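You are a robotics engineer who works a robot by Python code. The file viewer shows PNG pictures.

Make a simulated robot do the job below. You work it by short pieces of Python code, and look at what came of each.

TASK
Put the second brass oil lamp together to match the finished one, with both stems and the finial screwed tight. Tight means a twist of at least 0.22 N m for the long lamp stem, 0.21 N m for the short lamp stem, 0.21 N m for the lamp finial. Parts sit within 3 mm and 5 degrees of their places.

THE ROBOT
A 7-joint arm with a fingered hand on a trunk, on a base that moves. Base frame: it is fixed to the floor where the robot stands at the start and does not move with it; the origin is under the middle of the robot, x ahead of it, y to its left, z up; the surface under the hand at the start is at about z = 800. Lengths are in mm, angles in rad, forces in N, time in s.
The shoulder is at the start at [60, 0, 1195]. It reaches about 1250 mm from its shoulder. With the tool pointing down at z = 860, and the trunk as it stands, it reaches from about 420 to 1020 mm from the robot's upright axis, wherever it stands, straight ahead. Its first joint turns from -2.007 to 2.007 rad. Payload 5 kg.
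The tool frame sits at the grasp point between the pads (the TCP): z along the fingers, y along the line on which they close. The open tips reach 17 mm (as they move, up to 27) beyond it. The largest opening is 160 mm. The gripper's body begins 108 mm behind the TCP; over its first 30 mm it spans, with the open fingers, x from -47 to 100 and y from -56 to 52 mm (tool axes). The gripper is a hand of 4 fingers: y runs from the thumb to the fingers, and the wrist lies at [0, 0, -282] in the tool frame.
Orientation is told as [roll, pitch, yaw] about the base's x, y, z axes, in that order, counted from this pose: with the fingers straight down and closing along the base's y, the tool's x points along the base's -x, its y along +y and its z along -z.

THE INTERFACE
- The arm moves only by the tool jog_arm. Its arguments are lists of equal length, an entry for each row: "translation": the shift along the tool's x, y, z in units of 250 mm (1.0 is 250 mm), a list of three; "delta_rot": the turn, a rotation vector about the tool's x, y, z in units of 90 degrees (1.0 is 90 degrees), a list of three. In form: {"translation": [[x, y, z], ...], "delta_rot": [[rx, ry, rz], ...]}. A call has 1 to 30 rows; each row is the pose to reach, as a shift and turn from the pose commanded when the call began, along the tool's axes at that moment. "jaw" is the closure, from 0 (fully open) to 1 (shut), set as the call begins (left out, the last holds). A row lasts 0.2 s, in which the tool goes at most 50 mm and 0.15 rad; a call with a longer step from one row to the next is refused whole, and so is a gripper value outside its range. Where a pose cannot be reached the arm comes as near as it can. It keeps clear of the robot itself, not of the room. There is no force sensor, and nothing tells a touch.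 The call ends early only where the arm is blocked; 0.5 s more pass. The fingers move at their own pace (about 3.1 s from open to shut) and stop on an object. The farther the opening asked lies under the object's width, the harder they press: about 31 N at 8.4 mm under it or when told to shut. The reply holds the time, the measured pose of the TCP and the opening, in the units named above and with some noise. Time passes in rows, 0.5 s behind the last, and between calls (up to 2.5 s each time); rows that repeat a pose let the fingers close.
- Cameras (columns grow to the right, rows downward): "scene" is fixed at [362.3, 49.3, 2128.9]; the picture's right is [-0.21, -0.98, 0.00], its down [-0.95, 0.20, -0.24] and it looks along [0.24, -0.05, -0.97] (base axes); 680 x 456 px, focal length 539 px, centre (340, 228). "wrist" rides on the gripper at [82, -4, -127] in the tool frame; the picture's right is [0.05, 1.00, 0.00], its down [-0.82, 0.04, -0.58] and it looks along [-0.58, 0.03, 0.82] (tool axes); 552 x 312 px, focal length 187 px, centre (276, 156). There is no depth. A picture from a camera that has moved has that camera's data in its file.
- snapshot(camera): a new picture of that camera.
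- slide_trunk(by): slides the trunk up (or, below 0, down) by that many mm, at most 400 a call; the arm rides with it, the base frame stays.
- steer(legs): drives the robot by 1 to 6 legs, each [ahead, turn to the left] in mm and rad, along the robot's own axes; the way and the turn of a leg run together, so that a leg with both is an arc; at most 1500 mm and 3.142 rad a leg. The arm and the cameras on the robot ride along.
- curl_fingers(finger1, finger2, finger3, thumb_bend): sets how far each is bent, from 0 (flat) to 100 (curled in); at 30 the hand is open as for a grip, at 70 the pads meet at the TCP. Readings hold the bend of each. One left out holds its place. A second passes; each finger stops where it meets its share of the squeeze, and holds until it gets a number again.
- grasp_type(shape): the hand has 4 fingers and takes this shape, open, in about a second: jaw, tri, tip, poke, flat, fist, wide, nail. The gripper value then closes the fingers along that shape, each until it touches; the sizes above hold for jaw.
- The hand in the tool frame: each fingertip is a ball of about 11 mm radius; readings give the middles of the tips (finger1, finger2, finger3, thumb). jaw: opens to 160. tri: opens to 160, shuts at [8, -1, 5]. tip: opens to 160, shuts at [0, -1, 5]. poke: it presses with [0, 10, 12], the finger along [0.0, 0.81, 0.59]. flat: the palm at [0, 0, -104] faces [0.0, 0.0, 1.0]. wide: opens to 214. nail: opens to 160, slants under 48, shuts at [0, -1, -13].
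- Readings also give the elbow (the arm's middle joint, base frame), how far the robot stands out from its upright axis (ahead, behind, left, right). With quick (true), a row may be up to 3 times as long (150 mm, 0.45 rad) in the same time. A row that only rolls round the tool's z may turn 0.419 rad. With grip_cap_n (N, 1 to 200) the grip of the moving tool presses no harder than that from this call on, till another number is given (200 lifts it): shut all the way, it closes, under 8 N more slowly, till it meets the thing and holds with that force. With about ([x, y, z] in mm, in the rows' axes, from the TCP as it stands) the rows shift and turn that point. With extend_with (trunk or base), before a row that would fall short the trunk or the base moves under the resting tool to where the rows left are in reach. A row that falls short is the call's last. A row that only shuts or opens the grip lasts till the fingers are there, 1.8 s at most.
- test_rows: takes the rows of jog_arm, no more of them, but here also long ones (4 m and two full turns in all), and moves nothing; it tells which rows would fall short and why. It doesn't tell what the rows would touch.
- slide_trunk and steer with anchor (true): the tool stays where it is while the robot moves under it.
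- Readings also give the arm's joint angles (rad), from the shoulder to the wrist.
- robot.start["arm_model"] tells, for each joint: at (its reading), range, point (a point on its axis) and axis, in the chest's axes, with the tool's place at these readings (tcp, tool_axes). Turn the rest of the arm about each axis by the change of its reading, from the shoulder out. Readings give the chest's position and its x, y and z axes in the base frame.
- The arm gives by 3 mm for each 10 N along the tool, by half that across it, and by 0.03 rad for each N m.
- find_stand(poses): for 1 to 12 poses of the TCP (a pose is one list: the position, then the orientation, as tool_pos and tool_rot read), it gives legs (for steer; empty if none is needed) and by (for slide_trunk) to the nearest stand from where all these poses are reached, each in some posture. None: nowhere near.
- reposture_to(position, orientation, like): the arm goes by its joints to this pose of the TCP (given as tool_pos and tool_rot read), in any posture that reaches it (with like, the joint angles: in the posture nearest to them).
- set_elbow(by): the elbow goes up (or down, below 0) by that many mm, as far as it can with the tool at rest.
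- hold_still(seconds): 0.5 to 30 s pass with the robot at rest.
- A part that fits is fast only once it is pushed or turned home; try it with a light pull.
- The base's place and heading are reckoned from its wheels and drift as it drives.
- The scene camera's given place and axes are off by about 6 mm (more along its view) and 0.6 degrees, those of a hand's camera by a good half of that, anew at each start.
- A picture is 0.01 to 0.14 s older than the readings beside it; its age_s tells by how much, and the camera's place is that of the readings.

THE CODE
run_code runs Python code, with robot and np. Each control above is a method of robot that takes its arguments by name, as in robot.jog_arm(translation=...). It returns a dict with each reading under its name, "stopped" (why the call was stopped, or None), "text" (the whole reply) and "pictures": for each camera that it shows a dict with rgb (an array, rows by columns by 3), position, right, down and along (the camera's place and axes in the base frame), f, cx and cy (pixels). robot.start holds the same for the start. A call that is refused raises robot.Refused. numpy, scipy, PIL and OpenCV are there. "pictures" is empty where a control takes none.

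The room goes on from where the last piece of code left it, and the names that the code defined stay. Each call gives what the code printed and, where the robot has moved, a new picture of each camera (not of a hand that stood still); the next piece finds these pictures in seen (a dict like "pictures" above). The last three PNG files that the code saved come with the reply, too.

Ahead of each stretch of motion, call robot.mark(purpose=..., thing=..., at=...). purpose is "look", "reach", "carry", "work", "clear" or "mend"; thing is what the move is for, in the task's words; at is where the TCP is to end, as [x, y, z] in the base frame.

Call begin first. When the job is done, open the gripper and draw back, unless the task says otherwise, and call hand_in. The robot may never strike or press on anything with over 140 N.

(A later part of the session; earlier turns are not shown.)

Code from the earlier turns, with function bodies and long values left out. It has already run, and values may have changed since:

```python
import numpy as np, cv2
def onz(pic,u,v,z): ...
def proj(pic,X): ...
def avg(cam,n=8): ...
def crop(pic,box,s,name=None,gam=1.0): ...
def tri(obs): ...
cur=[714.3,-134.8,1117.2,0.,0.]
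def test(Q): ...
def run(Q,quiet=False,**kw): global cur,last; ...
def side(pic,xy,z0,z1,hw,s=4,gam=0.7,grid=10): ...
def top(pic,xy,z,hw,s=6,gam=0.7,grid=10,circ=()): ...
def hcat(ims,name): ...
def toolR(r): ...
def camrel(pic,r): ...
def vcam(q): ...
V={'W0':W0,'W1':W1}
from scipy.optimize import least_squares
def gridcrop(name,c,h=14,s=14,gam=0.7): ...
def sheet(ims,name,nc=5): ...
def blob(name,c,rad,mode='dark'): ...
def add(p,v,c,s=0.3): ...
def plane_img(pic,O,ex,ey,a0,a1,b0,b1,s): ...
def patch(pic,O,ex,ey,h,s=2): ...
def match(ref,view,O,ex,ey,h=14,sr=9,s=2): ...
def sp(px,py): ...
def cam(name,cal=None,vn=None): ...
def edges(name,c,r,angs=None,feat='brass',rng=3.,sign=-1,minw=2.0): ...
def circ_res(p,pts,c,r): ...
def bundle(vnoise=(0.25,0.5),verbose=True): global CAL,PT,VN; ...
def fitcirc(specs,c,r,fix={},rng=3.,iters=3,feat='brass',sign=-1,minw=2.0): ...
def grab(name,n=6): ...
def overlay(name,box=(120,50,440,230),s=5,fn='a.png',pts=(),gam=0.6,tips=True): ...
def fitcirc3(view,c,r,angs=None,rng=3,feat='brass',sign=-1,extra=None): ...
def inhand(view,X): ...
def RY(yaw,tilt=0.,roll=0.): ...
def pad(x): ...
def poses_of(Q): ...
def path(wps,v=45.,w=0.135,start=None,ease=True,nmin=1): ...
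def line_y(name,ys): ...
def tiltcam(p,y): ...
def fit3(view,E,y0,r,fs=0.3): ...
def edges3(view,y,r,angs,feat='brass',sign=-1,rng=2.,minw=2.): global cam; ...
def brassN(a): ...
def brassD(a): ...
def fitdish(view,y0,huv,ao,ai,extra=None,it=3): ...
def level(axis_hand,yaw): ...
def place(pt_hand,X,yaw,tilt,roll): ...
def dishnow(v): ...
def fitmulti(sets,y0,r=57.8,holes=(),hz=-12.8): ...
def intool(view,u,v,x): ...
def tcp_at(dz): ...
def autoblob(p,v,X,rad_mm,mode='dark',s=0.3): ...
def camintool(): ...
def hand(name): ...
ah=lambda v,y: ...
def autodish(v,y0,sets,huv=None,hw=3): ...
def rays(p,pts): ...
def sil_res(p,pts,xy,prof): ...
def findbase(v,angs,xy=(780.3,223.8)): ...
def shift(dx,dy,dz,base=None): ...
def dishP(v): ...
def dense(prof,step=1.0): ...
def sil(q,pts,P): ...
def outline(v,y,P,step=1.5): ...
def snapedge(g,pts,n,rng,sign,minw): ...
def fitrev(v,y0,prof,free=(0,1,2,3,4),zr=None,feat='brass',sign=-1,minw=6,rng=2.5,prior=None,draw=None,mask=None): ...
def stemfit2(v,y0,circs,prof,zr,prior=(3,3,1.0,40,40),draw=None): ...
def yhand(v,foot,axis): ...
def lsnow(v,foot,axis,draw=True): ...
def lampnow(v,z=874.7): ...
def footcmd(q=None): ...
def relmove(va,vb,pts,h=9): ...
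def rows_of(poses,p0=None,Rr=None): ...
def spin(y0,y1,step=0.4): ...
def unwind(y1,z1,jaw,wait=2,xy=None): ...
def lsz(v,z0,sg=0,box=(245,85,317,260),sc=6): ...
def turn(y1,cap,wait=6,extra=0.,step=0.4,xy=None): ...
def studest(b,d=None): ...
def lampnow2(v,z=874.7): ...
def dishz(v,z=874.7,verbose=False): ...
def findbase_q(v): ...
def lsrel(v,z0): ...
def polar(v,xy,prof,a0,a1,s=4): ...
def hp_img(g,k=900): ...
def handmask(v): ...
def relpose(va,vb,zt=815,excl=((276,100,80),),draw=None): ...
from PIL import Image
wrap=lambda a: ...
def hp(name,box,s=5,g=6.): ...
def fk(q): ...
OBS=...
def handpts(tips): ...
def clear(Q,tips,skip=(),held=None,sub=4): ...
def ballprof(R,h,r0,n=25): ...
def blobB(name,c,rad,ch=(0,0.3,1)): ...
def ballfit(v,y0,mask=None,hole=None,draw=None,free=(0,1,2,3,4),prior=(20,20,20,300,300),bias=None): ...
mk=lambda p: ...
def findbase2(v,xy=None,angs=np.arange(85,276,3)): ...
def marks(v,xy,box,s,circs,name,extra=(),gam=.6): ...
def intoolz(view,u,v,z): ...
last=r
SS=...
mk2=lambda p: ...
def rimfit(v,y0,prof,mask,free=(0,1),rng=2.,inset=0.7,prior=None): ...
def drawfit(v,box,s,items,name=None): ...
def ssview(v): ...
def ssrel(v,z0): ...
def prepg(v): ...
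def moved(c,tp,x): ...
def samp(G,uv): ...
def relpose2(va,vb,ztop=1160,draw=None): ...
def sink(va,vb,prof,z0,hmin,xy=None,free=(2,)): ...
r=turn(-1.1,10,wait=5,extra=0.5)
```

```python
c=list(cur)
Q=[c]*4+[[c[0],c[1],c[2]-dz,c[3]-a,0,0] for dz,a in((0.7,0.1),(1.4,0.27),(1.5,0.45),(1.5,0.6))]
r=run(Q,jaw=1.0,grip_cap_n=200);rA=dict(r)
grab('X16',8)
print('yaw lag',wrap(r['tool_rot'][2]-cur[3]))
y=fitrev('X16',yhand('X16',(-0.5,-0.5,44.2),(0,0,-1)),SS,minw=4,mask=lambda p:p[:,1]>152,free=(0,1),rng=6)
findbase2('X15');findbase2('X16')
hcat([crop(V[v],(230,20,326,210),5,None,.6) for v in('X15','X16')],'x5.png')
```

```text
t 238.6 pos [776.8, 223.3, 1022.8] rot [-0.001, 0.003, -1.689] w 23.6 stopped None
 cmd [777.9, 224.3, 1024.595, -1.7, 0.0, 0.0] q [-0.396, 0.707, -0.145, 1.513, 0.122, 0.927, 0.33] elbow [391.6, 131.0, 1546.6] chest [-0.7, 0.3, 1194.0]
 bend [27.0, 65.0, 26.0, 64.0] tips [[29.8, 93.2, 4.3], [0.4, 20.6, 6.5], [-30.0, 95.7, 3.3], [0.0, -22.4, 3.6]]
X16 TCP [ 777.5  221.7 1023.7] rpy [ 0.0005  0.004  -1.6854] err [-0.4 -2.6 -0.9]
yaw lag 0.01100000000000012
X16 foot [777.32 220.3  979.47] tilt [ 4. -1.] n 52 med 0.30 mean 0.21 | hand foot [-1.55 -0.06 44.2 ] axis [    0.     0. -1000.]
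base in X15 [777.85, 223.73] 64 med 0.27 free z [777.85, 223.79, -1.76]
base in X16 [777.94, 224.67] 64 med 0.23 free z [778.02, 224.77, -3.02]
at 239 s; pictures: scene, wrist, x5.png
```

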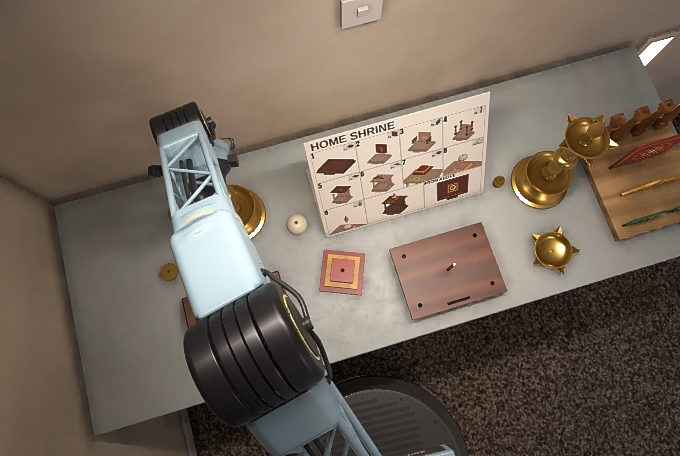

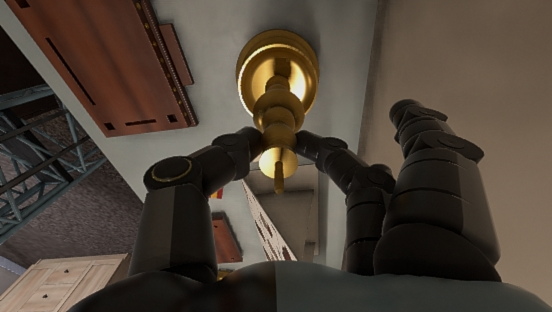

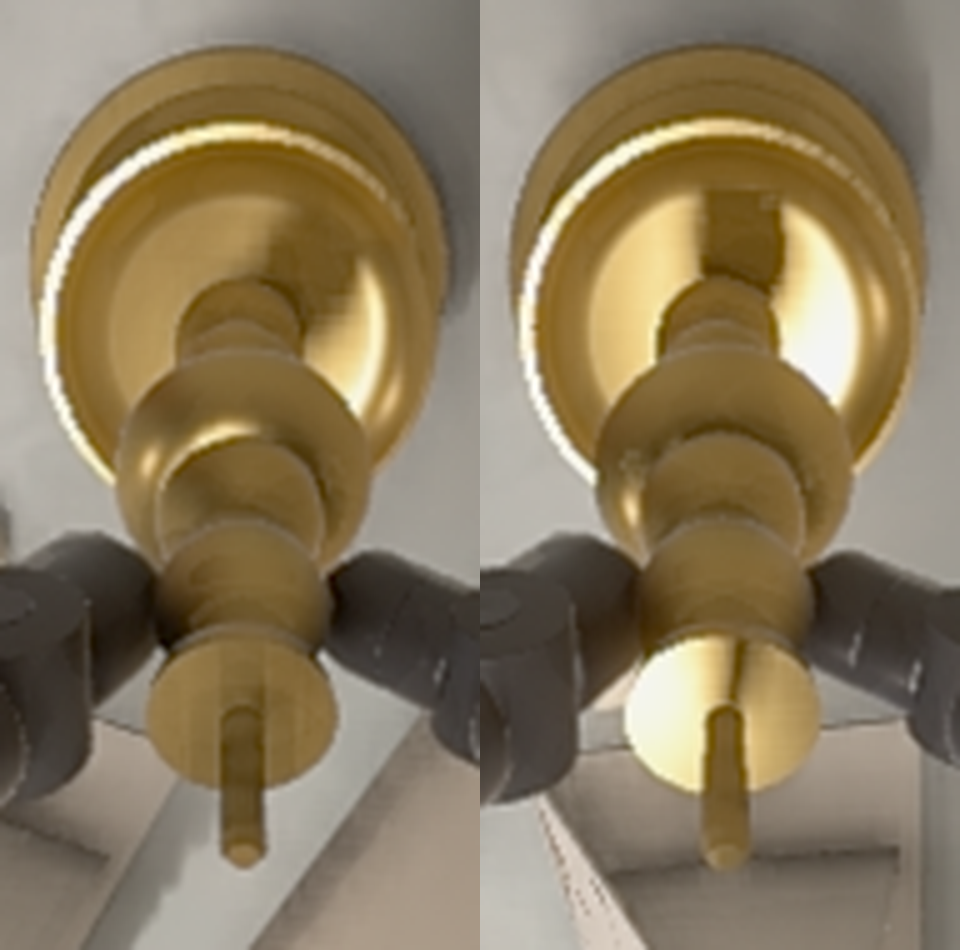

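```python
robot.mark(purpose="clear",thing="short lamp stem",at=[777.9,224.3,1025])
r=run([list(cur)]*2,jaw=0.6)
grab('X17',8)
with np.printoptions(precision=4):print('dq',np.array(rA['joint angles'])-r['joint angles'],'drot',np.array(rA['tool_rot'])-r['tool_rot'])
relpose2('X16','X17',draw='rp.png');b=findbase2('X17')
sink('X16','X17',SS,983,66)
```

```text
t 240.7 pos [777.3, 224.7, 1022.9] rot [0.001, 0.003, -1.698] w 63.5 stopped None
 cmd [777.9, 224.3, 1024.595, -1.7, 0.0, 0.0] q [-0.398, 0.709, -0.147, 1.51, 0.122, 0.93, 0.34] elbow [392.1, 133.6, 1547.2] chest [-0.5, 0.5, 1194.0]
 bend [3.0, 54.0, 2.0, 54.0] tips [[30.0, 122.6, -11.6], [0.2, 41.9, 5.9], [-30.2, 124.4, -13.5], [-0.8, -44.2, 3.8]]
X17 TCP [ 778.9  223.9 1023.7] rpy [ 0.0001  0.0036 -1.6963] err [ 1.  -0.4 -0.9]
dq [ 0.002 -0.002  0.002  0.003  0.    -0.003 -0.01 ] drot [-0.002  0.     0.009]
X16 -> X17 mm [0.55 1.09 0.28] mrad [ -1.12  -1.06 -27.03] (readings [  1.35   2.22   0.03  -0.31   0.48 -10.87] ) n 8398 rms 0.010
base in X17 [778.34, 225.91] 64 med 0.22 free z [778.34, 225.99, -2.53]
X16 -> X17 mm [0.55 1.09 0.28] mrad [ -1.12  -1.06 -27.03] (readings [  1.35   2.22   0.03  -0.31   0.48 -10.87] ) n 8398 rms 0.010
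base in X16 [777.94, 224.67] 64 med 0.23 free z [778.02, 224.77, -3.02]
foot z [[984.66, 0.17, -0.51], [984.88, 0.16, -0.67]] sank -0.22
at 241 s; pictures: scene, wrist, rp.png
```

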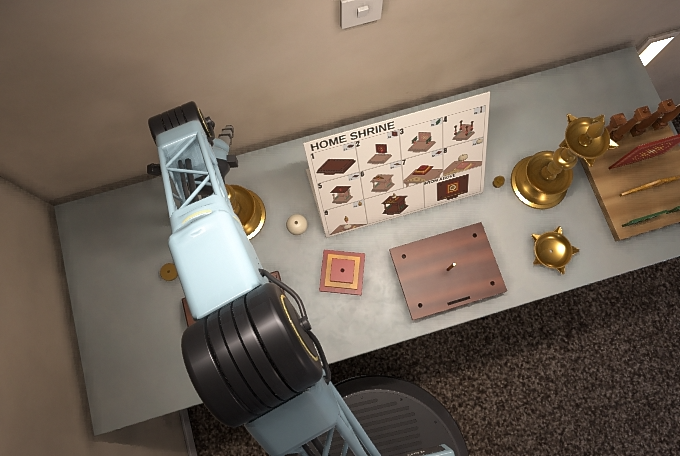

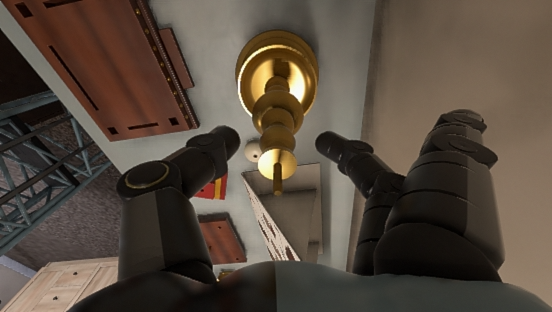

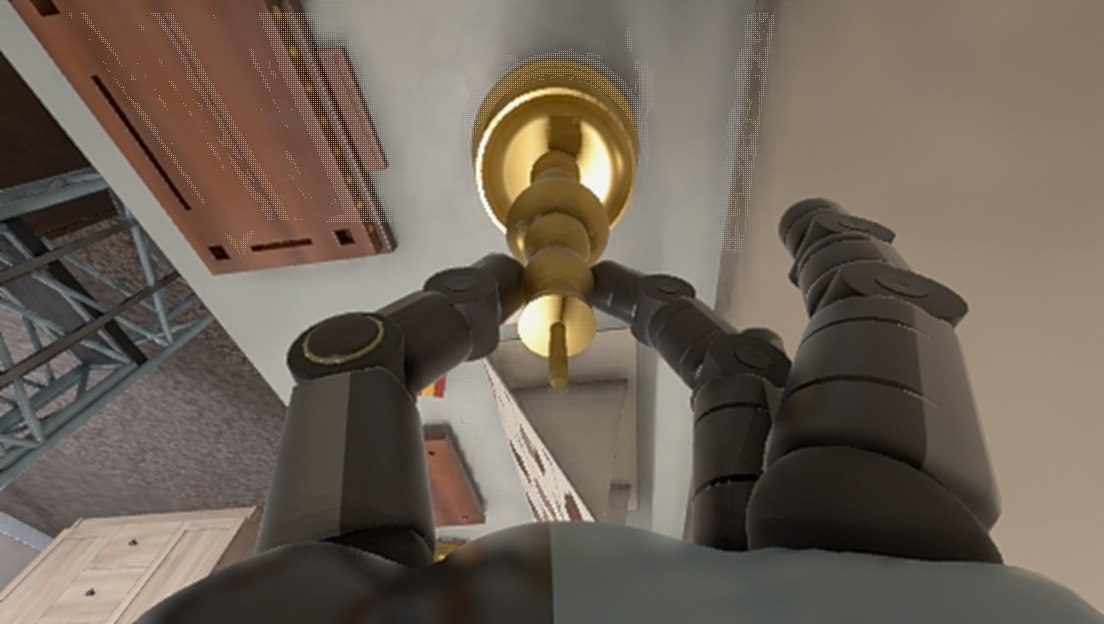

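```python
relpose2('U1','U2')
LAMP=np.array([778.0,224.9])
for k in('lampbase','lampstem','lampstud','lampball'):OBS[k][0]=LAMP
OBS['lampshort']=[LAMP,16,983,1052];OBS['lampstud']=[LAMP,3.5,1052,1078];OBS['collar'][0]=np.array([669,411.3])
Q=path([[782,285,1030,-1.62],[735,365,985,-1.0],[674,409,880,-0.3],[669.3,412.3,823,-0.15]],v=42)
print(len(Q),test(Q));clear(Q,last['fingertips'])
```

```text
U1 -> U2 mm [-1.25  5.93 -1.71] mrad [ 11.65   1.83 -13.71] (readings [ -0.76   5.77  -1.72  12.13   1.02 -14.15] ) n 11384 rms 0.019
14 every row is in reach
fingertips at the last pose, as now bent (base frame): [[657.0, 537.0, 834.0], [675.0, 453.0, 816.0], [717.0, 530.0, 836.0], [662.0, 368.0, 818.0]]
  table 5 at [669.3, 412.3, 823.0, -0.2]
  collar 7 at [669.3, 412.3, 823.0, -0.2]
  backwall 12 at [781.9, 288.3, 1029.9, -1.6]
  lampshort 15 at [778.5, 229.9, 1025.3, -1.7]
  lampball 26 at [778.5, 229.9, 1025.3, -1.7]
  lampstud 28 at [778.5, 229.9, 1025.3, -1.7]
at 241 s; pictures: scene, wrist
```

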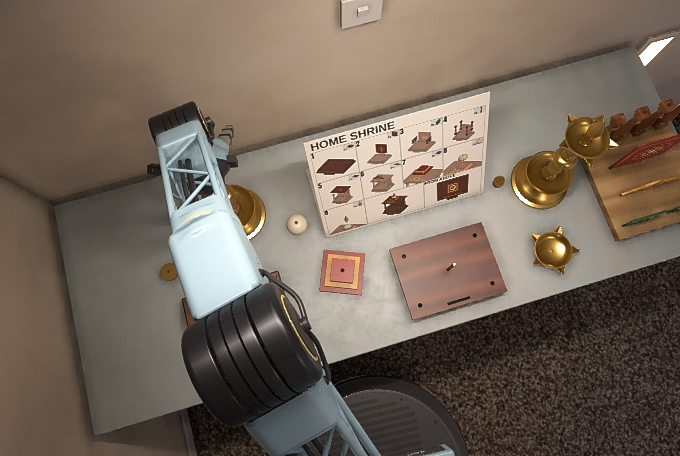

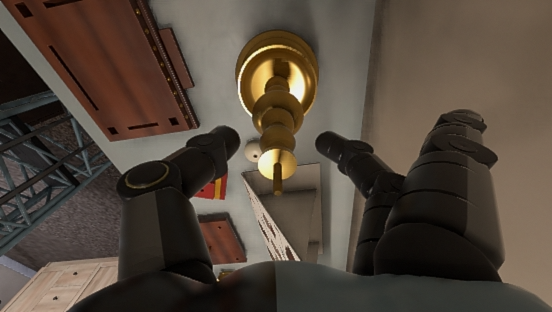

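```python
for a_,b_ in(('X16','X15'),('X17','X15'),('X15','V8'),('X17','X16')):
    relpose2(a_,b_)
im=np.stack([V['X16']['rgb'].mean(2),V['X17']['rgb'].mean(2),V['X17']['rgb'].mean(2)],2)
Image.fromarray((np.clip(im/255,0,1)**.6*255).astype(np.uint8)).resize((1656,936),Image.BICUBIC).save('ov.png')
```

```text
X16 -> X15 mm [ 1.6  14.19  3.06] mrad [-64.93  16.91 550.81] (readings [  1.1    0.58   0.06  -3.5    0.6  589.64] ) n 8387 rms 0.054
X17 -> X15 mm [3.29 8.47 3.45] mrad [-38.27  23.71 544.32] (readings [ -0.25  -1.64   0.04  -3.06   0.24 600.51] ) n 8860 rms 0.055
X15 -> V8 mm [ -2.38   4.42 -47.7 ] mrad [ -9.29 -17.45  97.2 ] (readings [ -0.04   5.37 -47.34  -1.43  -1.38  95.42] ) n 10734 rms 0.029
X17 -> X16 mm [-0.61 -1.33 -0.15] mrad [ 2.15  0.6  26.72] (readings [-1.35 -2.22 -0.03  0.31 -0.48 10.87] ) n 8860 rms 0.011
at 241 s; pictures: ov.png
```

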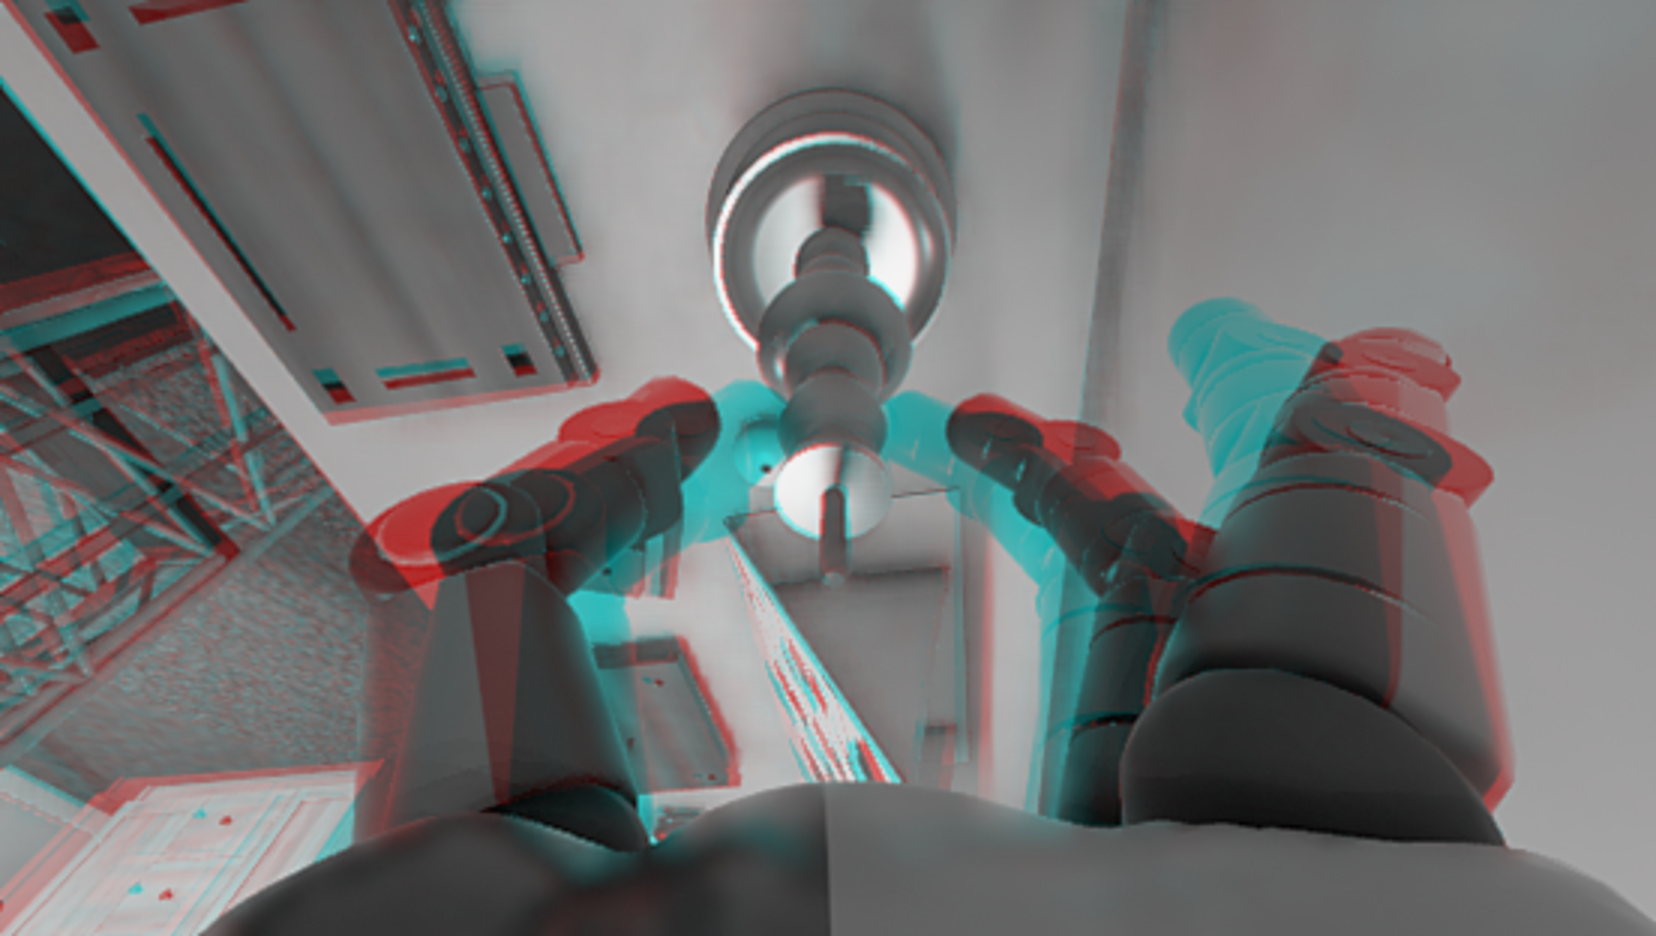

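View /workdir/runs/start0/ov.png

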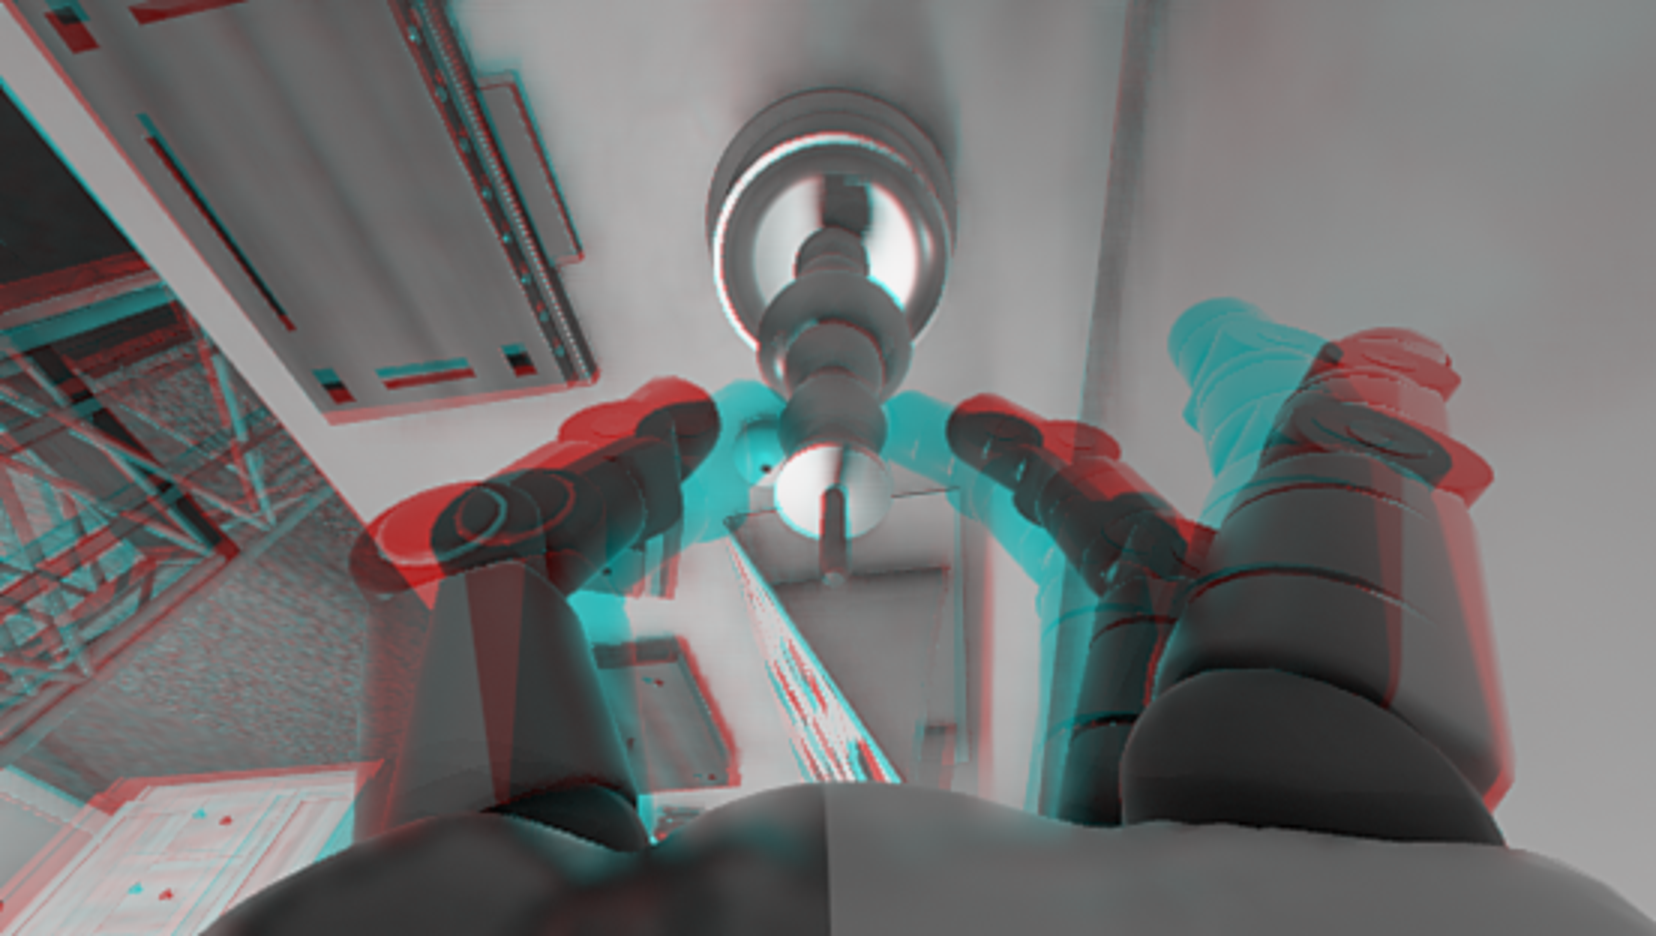

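```python
robot.mark(purpose="reach",thing="lamp collar (disc under the bowl)",at=[669.3,412.3,819])
Q=path([[779,280,1030,-1.62],[733,365,985,-1.0],[674,409,880,-0.3],[669.3,412.3,824,-0.15]],v=42)
clear(Q,last['fingertips'])
r=run(Q,jaw=0.59)
grab('Y1',8)
crop(V['Y1'],(206,80,346,200),8,'y1.png',.6)
```

```text
table 6 at [669.3, 412.3, 824.0, -0.2]
  collar 8 at [669.3, 412.3, 824.0, -0.2]
  lampshort 15 at [778.1, 229.9, 1025.3, -1.7]
  backwall 15 at [778.7, 287.6, 1029.7, -1.6]
  lampball 26 at [778.1, 229.9, 1025.3, -1.7]
  lampstud 27 at [778.1, 229.9, 1025.3, -1.7]
t 244.0 pos [667.4, 412.6, 822.9] rot [-0.003, 0.002, -0.151] w 65.7 stopped None
 cmd [669.3, 412.3, 824.0, -0.15, 0.0, 0.0] q [-0.469, 0.956, 0.187, 1.567, -0.257, 0.646, -0.635] elbow [442.8, 202.0, 1450.6] chest [-0.6, 0.4, 1194.7]
 bend [5.0, 54.0, 2.0, 54.0] tips [[30.1, 119.5, -10.2], [-0.3, 42.8, 5.3], [-30.2, 124.4, -13.5], [0.5, -44.8, 4.0]]
Y1 TCP [668.6 411.6 823. ] rpy [-0.0018  0.0028 -0.1508] err [-0.7 -0.7 -1. ]
at 244 s; pictures: scene, wrist, y1.png
```

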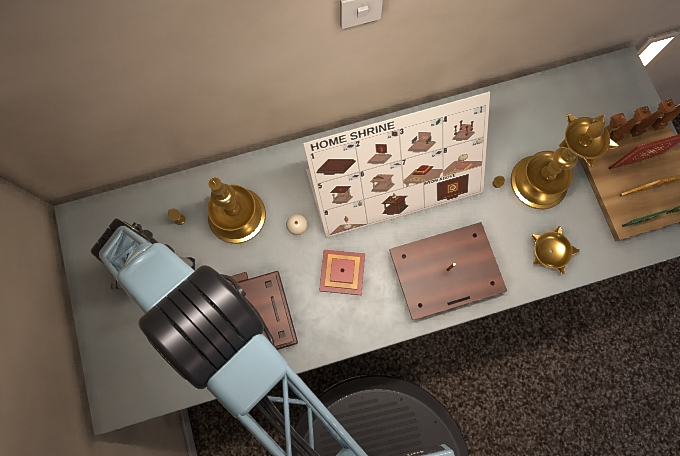

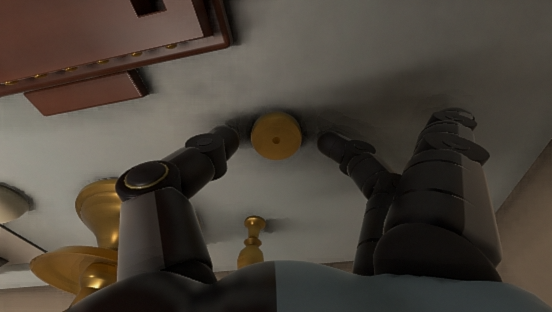

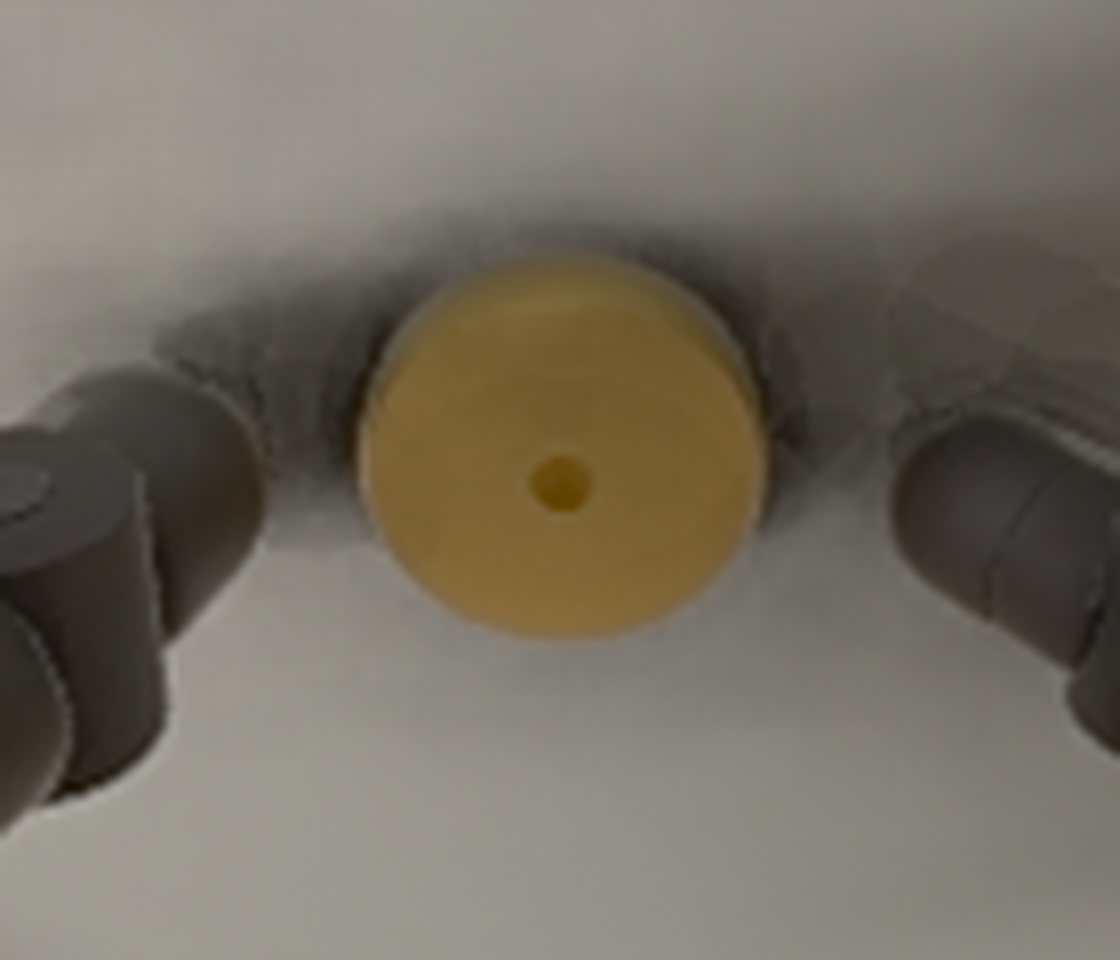

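```python
vs=['Y1','V1','U0','T4','T6','T8']
def colprof(x):
    h,Rb,Rm,Rt=x;return dense([(0,Rb),(h*.5,Rm),(h,Rt)],0.5)
holes={};offs={}
for k in vs:
    u=proj(cam(k),[669,411.5,813.5]);holes[k]=blobB(k,u,{'Y1':6,'V1':4.2}.get(k,2.4));offs[k]=onz(cam(k),*holes[k],813.5)[:2]
print(holes)
par=np.array([12,21,21.5,21.5])
for it in range(3):
    Es={}
    for k in vs:
        pts,n=outline(k,np.r_[offs[k],801.5,0,0],colprof(par),1.0);E,ok=snapedge(brassD(V[k]['rgb']),pts-.3*n,n,2.0 if it==0 else 1.2,-1,5)
        if k in('U0','T4','T6','T8'):ok&=n[:,0]>-.6
        Es[k]=E[ok]
    def f(x):
        P=colprof(x[:4]);o=[]
        for i,k in enumerate(vs):
            c=x[5+2*i:7+2*i];q=tiltcam(cam(k),np.r_[c,801.5,0,0])[0]
            o.append(sil(q,Es[k],P)[0]-x[4]);o.append(3*(proj(q,[0,0,x[0]])-holes[k]))
        return np.concatenate(o)
    s=least_squares(f,np.r_[par,-.3,np.concatenate([offs[k] for k in vs])],loss='soft_l1',f_scale=.3);par=s.x[:4]
    for i,k in enumerate(vs):offs[k]=s.x[5+2*i:7+2*i]
    print(s.x[:5].round(2),np.median(np.abs(s.fun)).round(2))
print({k:offs[k].round(1).tolist() for k in vs});print([(proj(cam(k),np.r_[offs[k],801.5+par[0]])-holes[k]).round(1).tolist() for k in vs])
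print(tri([(cam(k),*holes[k]) for k in vs]))
print(inhand('Y1',np.r_[offs['Y1'],801.5]))
CP=colprof(par)
hcat([drawfit(k,tuple(np.r_[holes[k].round()-w,holes[k].round()+w].astype(int)),int(300/w),[(np.r_[offs[k],801.5,0,0],np.repeat(CP,2,0),Es[k])]) for k,w in(('Y1',36),('V1',28),('U0',18))],'cf.png')
```

```text
{'Y1': array([275.7, 140.1]), 'V1': array([347.6, 160.3]), 'U0': array([297.8, 212.3]), 'T4': array([295.9, 210.5]), 'T6': array([298.4, 211.5]), 'T8': array([296. , 211.5])}
[11.8 21.4 22.3 22.6 -1.1] 0.16
[11.3 21.7 22.5 22.6 -1. ] 0.15
[11.6 21.4 22.3 22.6 -1. ] 0.14
{'Y1': [668.7, 409.6], 'V1': [669.0, 410.8], 'U0': [666.4, 412.8], 'T4': [671.8, 412.8], 'T6': [669.7, 413.0], 'T8': [671.6, 413.2]}
[[0.1, -0.7], [-0.1, -0.4], [-0.0, -0.3], [0.0, -0.4], [0.0, -0.1], [-0.1, 0.0]]
(array([670.1, 411.2, 814.6]), [[2.2, 1.4], [0.7, -0.4], [-1.4, -0.6], [1.2, -0.0], [0.3, -0.1], [1.2, 0.2]])
[-0.5 -1.9 21.5]
at 244 s; pictures: cf.png
```

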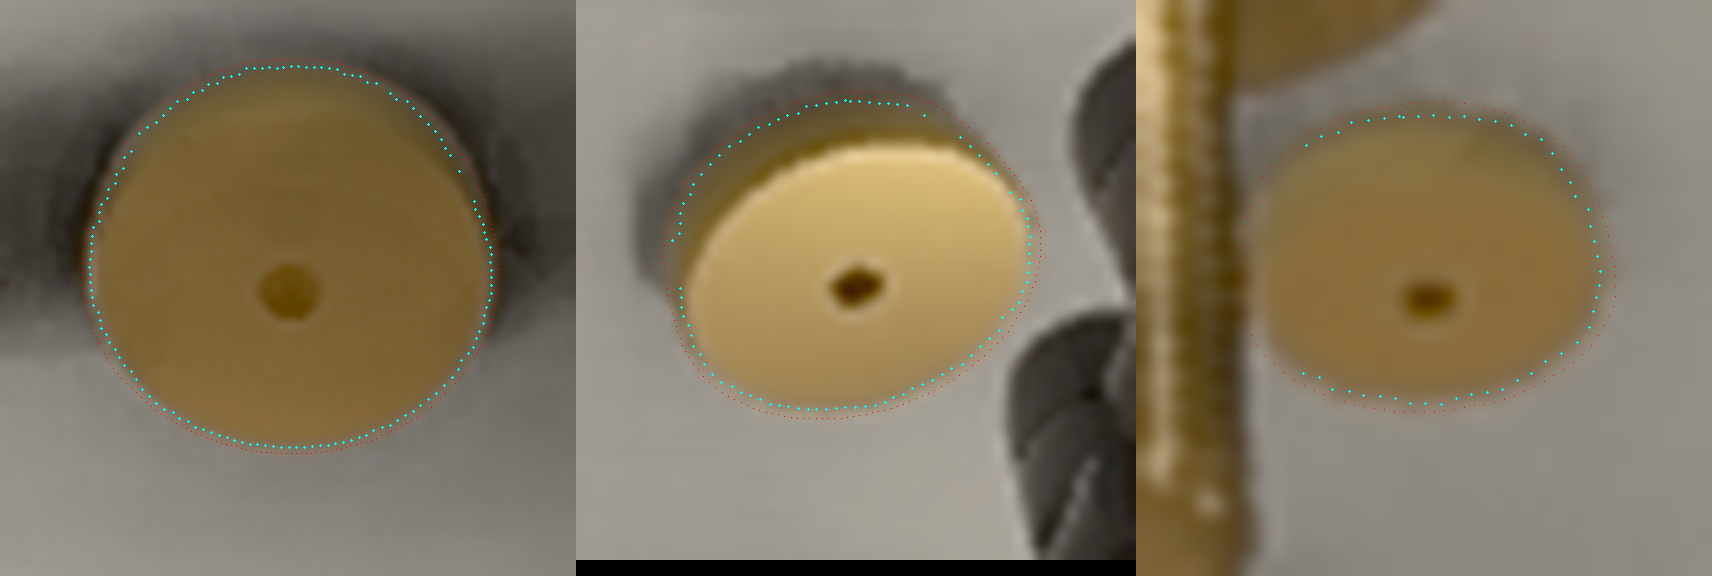

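View /workdir/runs/start0/cf.png

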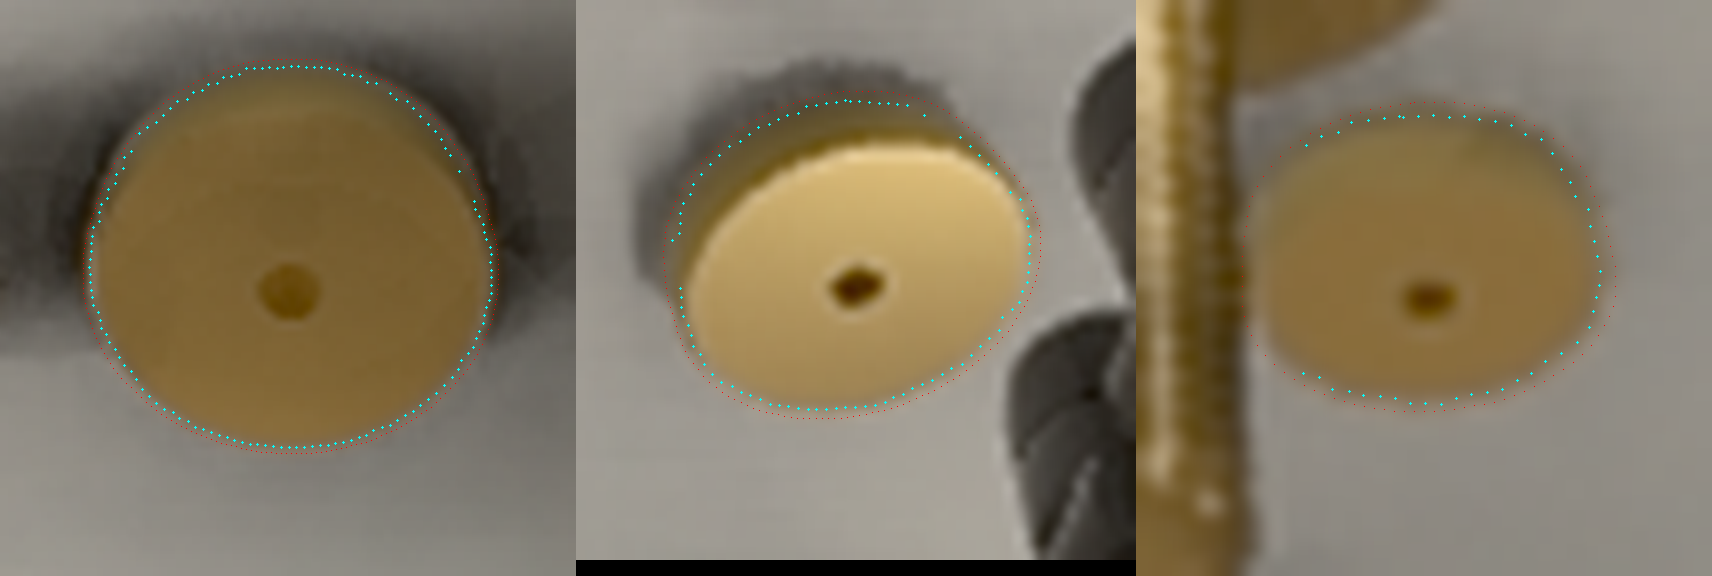

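```python
d=RY(-0.15)@np.array([-0.6,-1.1,0]);c=shift(d[0],d[1],818.5-cur[2]);c[5]=0.03
m=list(c);m[2]=820.5
r=run([m,c],quiet=True)
r=run([c]*8,jaw=1.0,grip_cap_n=14)
grab('Y2',6);print(blobB('Y2',(276,144),6))
robot.mark(purpose="carry",thing="lamp collar (disc under the bowl)",at=[778,225,1069])
r=run([shift(0,0,z) for z in (4,11,20)])
grab('Y3',6);print(blobB('Y3',(276,144),6))
hcat([crop(V[v],(226,100,326,185),8,None,.6) for v in('Y2','Y3')],'y2.png')
```

```text
t 248.3 pos [669.1, 411.2, 819.8] rot [0.027, -0.002, -0.149] w 39.9 stopped None
 cmd [669.729, 411.123, 818.5, -0.15, 0.0, 0.03] q [-0.447, 0.955, 0.201, 1.588, -0.253, 0.604, -0.649] elbow [444.5, 195.7, 1450.7] chest [-0.6, 0.4, 1194.6]
 bend [17.0, 61.0, 26.0, 60.0] tips [[29.8, 104.6, 1.1], [0.4, 28.6, 5.7], [-29.8, 94.9, 3.4], [0.4, -31.0, 4.4]]
Y2 TCP [670.2 411.1 819.4] rpy [ 0.0296  0.0003 -0.1497] err [ 0.5 -0.1  0.9]
[278.2 140.5]
t 249.4 pos [670.2, 411.3, 837.9] rot [0.031, -0.002, -0.15] w 32.3 stopped None
 cmd [669.729, 411.123, 838.5, -0.15, 0.0, 0.03] q [-0.438, 0.925, 0.209, 1.599, -0.248, 0.621, -0.654] elbow [436.7, 187.0, 1459.3] chest [-0.1, 0.9, 1194.6]
 bend [17.0, 62.0, 27.0, 62.0] tips [[29.8, 104.6, 1.1], [-0.2, 26.0, 6.2], [-30.7, 95.3, 5.0], [-0.3, -25.1, 2.9]]
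Y3 TCP [670.9 409.3 838.1] rpy [ 0.0319 -0.0016 -0.1492] err [ 1.2 -1.8 -0.4]
[278.8 148.2]
at 249 s; pictures: scene, wrist, y2.png
```

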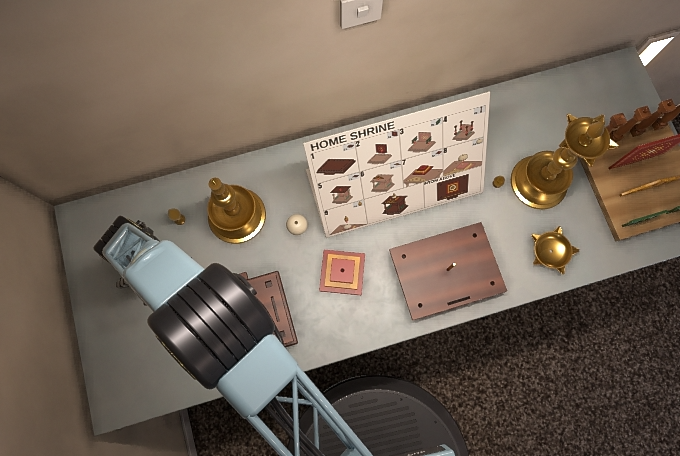

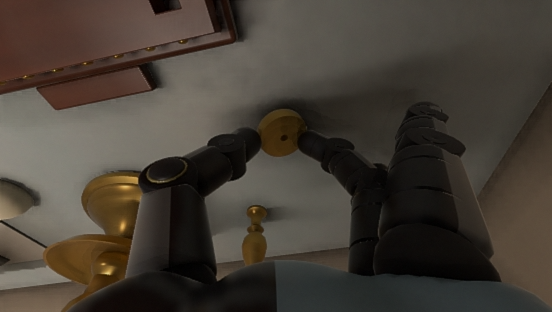

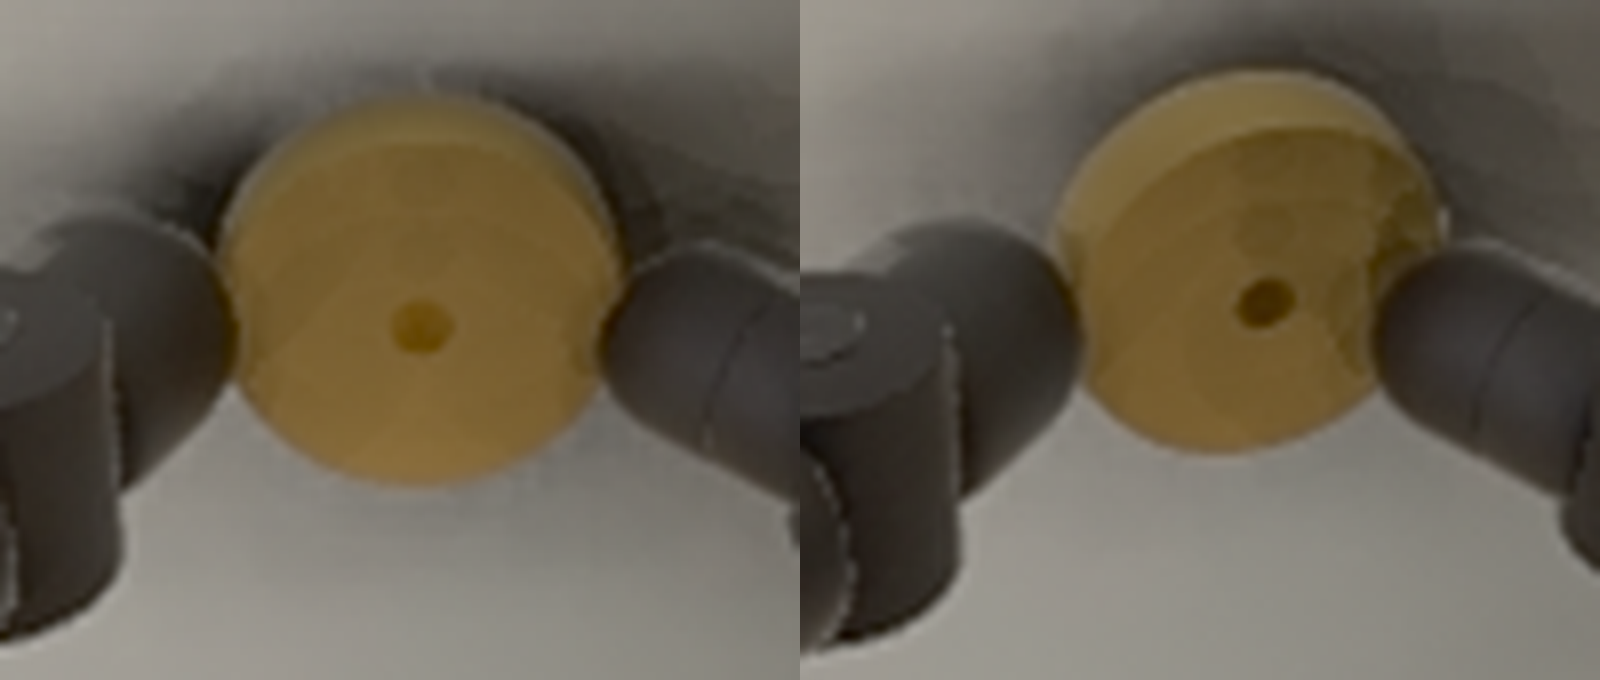

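```python
grab('Y4',6)
s_=avg('scene',3)
hcat([crop(V[v],(226,80,326,185),8,None,.6) for v in('Y3','Y4')],'y2.png')
print(V['Y4']['read'], {k:v for k,v in V['Y4'].items() if k=='age_s'})
```

```text
Y4 TCP [670.9 409.3 838.1] rpy [ 0.0319 -0.0016 -0.1492] err [ 1.2 -1.8 -0.4]
{'stopped': None, 'text': 'taken', 'taken': ''} {'age_s': 0.103}
at 249 s; pictures: y2.png
```

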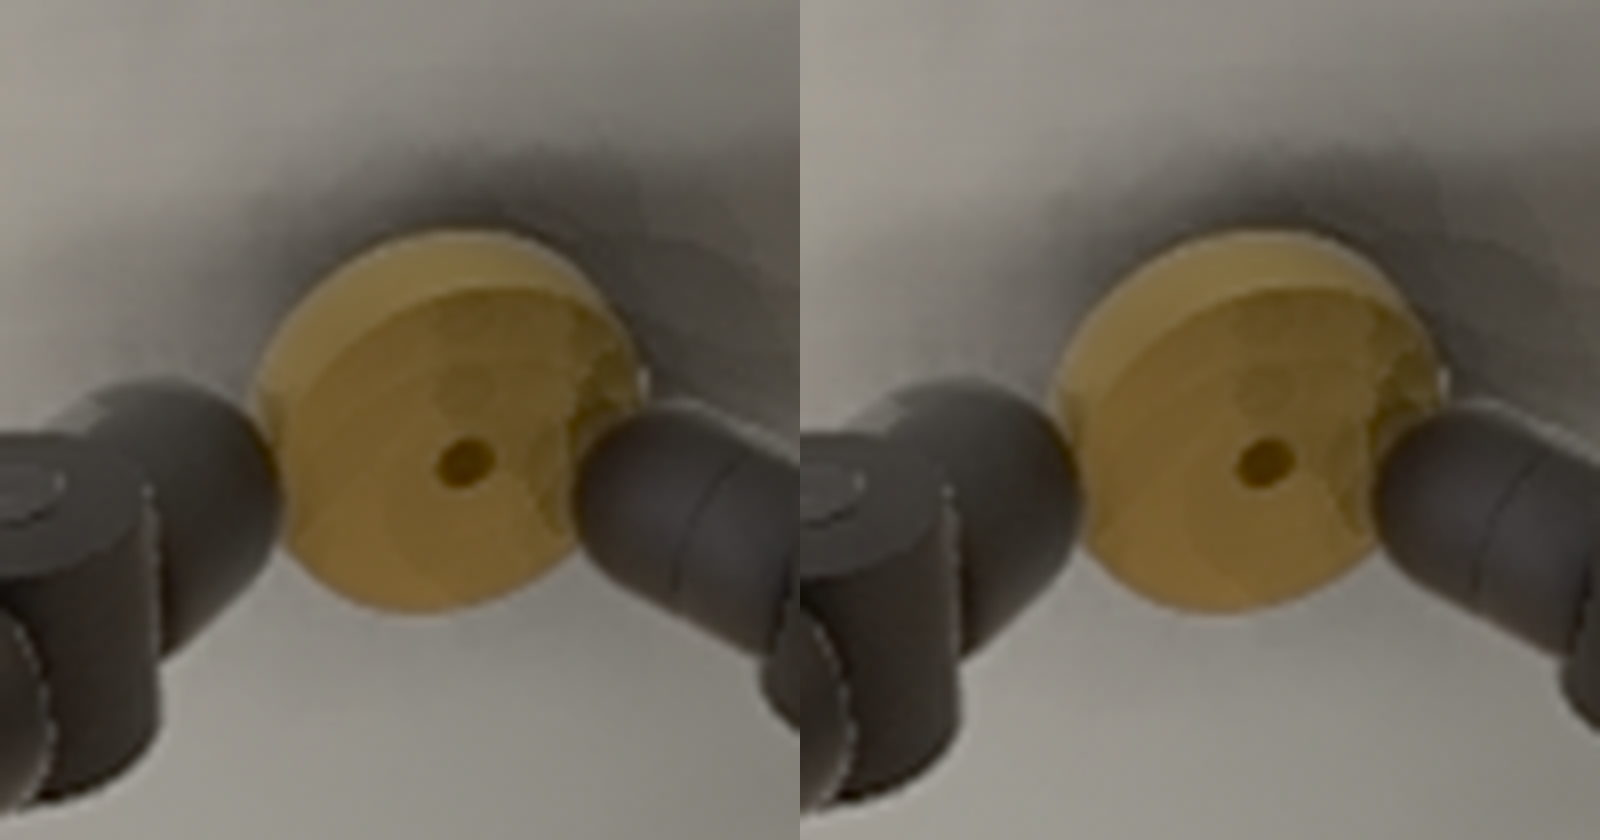

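```python
CP=dense([(0,21.6),(12,22.0)],1.)
def colfit(v,y0,hole,mask,free=(0,1,2,3,4),prior=(20,20,20,300,300),H=12.,name=None):
    y=np.array(y0,float);c=cam(v);free=list(free);g=brassD(V[v]['rgb']);h=blobB(v,hole,6);bias=0.45
    for it in range(4):
        pts,n=outline(v,y,CP,1.0);E,ok=snapedge(g,pts-bias*n,n,(4,2.5,1.3,1.3)[it],-1,5);ok&=mask(pts);E=E[ok]
        def f(x):
            z=y.copy();z[free]=x;q=tiltcam(c,z)[0]
            return np.r_[sil(q,E,CP)[0]+bias,3*(proj(q,[0,0,H])-h+(0,0.3)),0.3*(z-np.array(y0))/np.array(prior)]
        s=least_squares(f,y[free],loss='soft_l1',f_scale=.4,x_scale=np.array([1,1,1,10,10.])[free]);y[free]=s.x
    Rm=tiltcam(c,y)[1]
    with np.printoptions(precision=2):print(v,'foot',y[:3],'tilt',y[3:].round(0),'n',len(E),'med %.2f'%np.median(np.abs(s.fun[:len(E)])),'hole',h,'| hand foot',inhand(v,y[:3]),'top',inhand(v,y[:3]+Rm[:,2]*H),'axis',(hand(v)[1].T@Rm[:,2]*1000).round(0))
    return y,drawfit(v,(226,95,326,185),6,[(y,np.repeat(CP,4,0),np.r_[E,[h]])])
y1,i1=colfit('Y1',[668.7,409.6,801.5,0,0],(276,140),lambda p:p[:,0]>0)
y2,i2=colfit('Y2',[668.7,409.6,801.5,0,0],(278,140),lambda p:(p[:,1]<130)|(p[:,1]>150))
y3,i3=colfit('Y3',[668.7,411,813,-300,0],(284,137),lambda p:(p[:,1]<127)|((p[:,1]>145)))
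hcat([i1,i2,i3],'y2.png')
```

```text
Y1 foot [670.34 409.58 799.15] tilt [24.  1.] n 141 med 0.19 hole [275.69 140.09] | hand foot [-2.08 -1.66 23.81] top [-2.11 -1.96 11.81] axis [   -2.   -26. -1000.]
Y2 foot [671.06 411.31 798.28] tilt [-12.  -4.] n 103 med 0.15 hole [278.2  140.51] | hand foot [-0.79 -0.26 21.08] top [-0.72  0.23  9.09] axis [   6.   41. -999.]
Y3 foot [669.88 411.64 813.91] tilt [-265.  122.] n 99 med 0.12 hole [283.68 137.48] | hand foot [ 1.41  1.34 24.28] top [ 0.42  5.01 12.9 ] axis [ -82.  307. -948.]
at 249 s; pictures: y2.png
```

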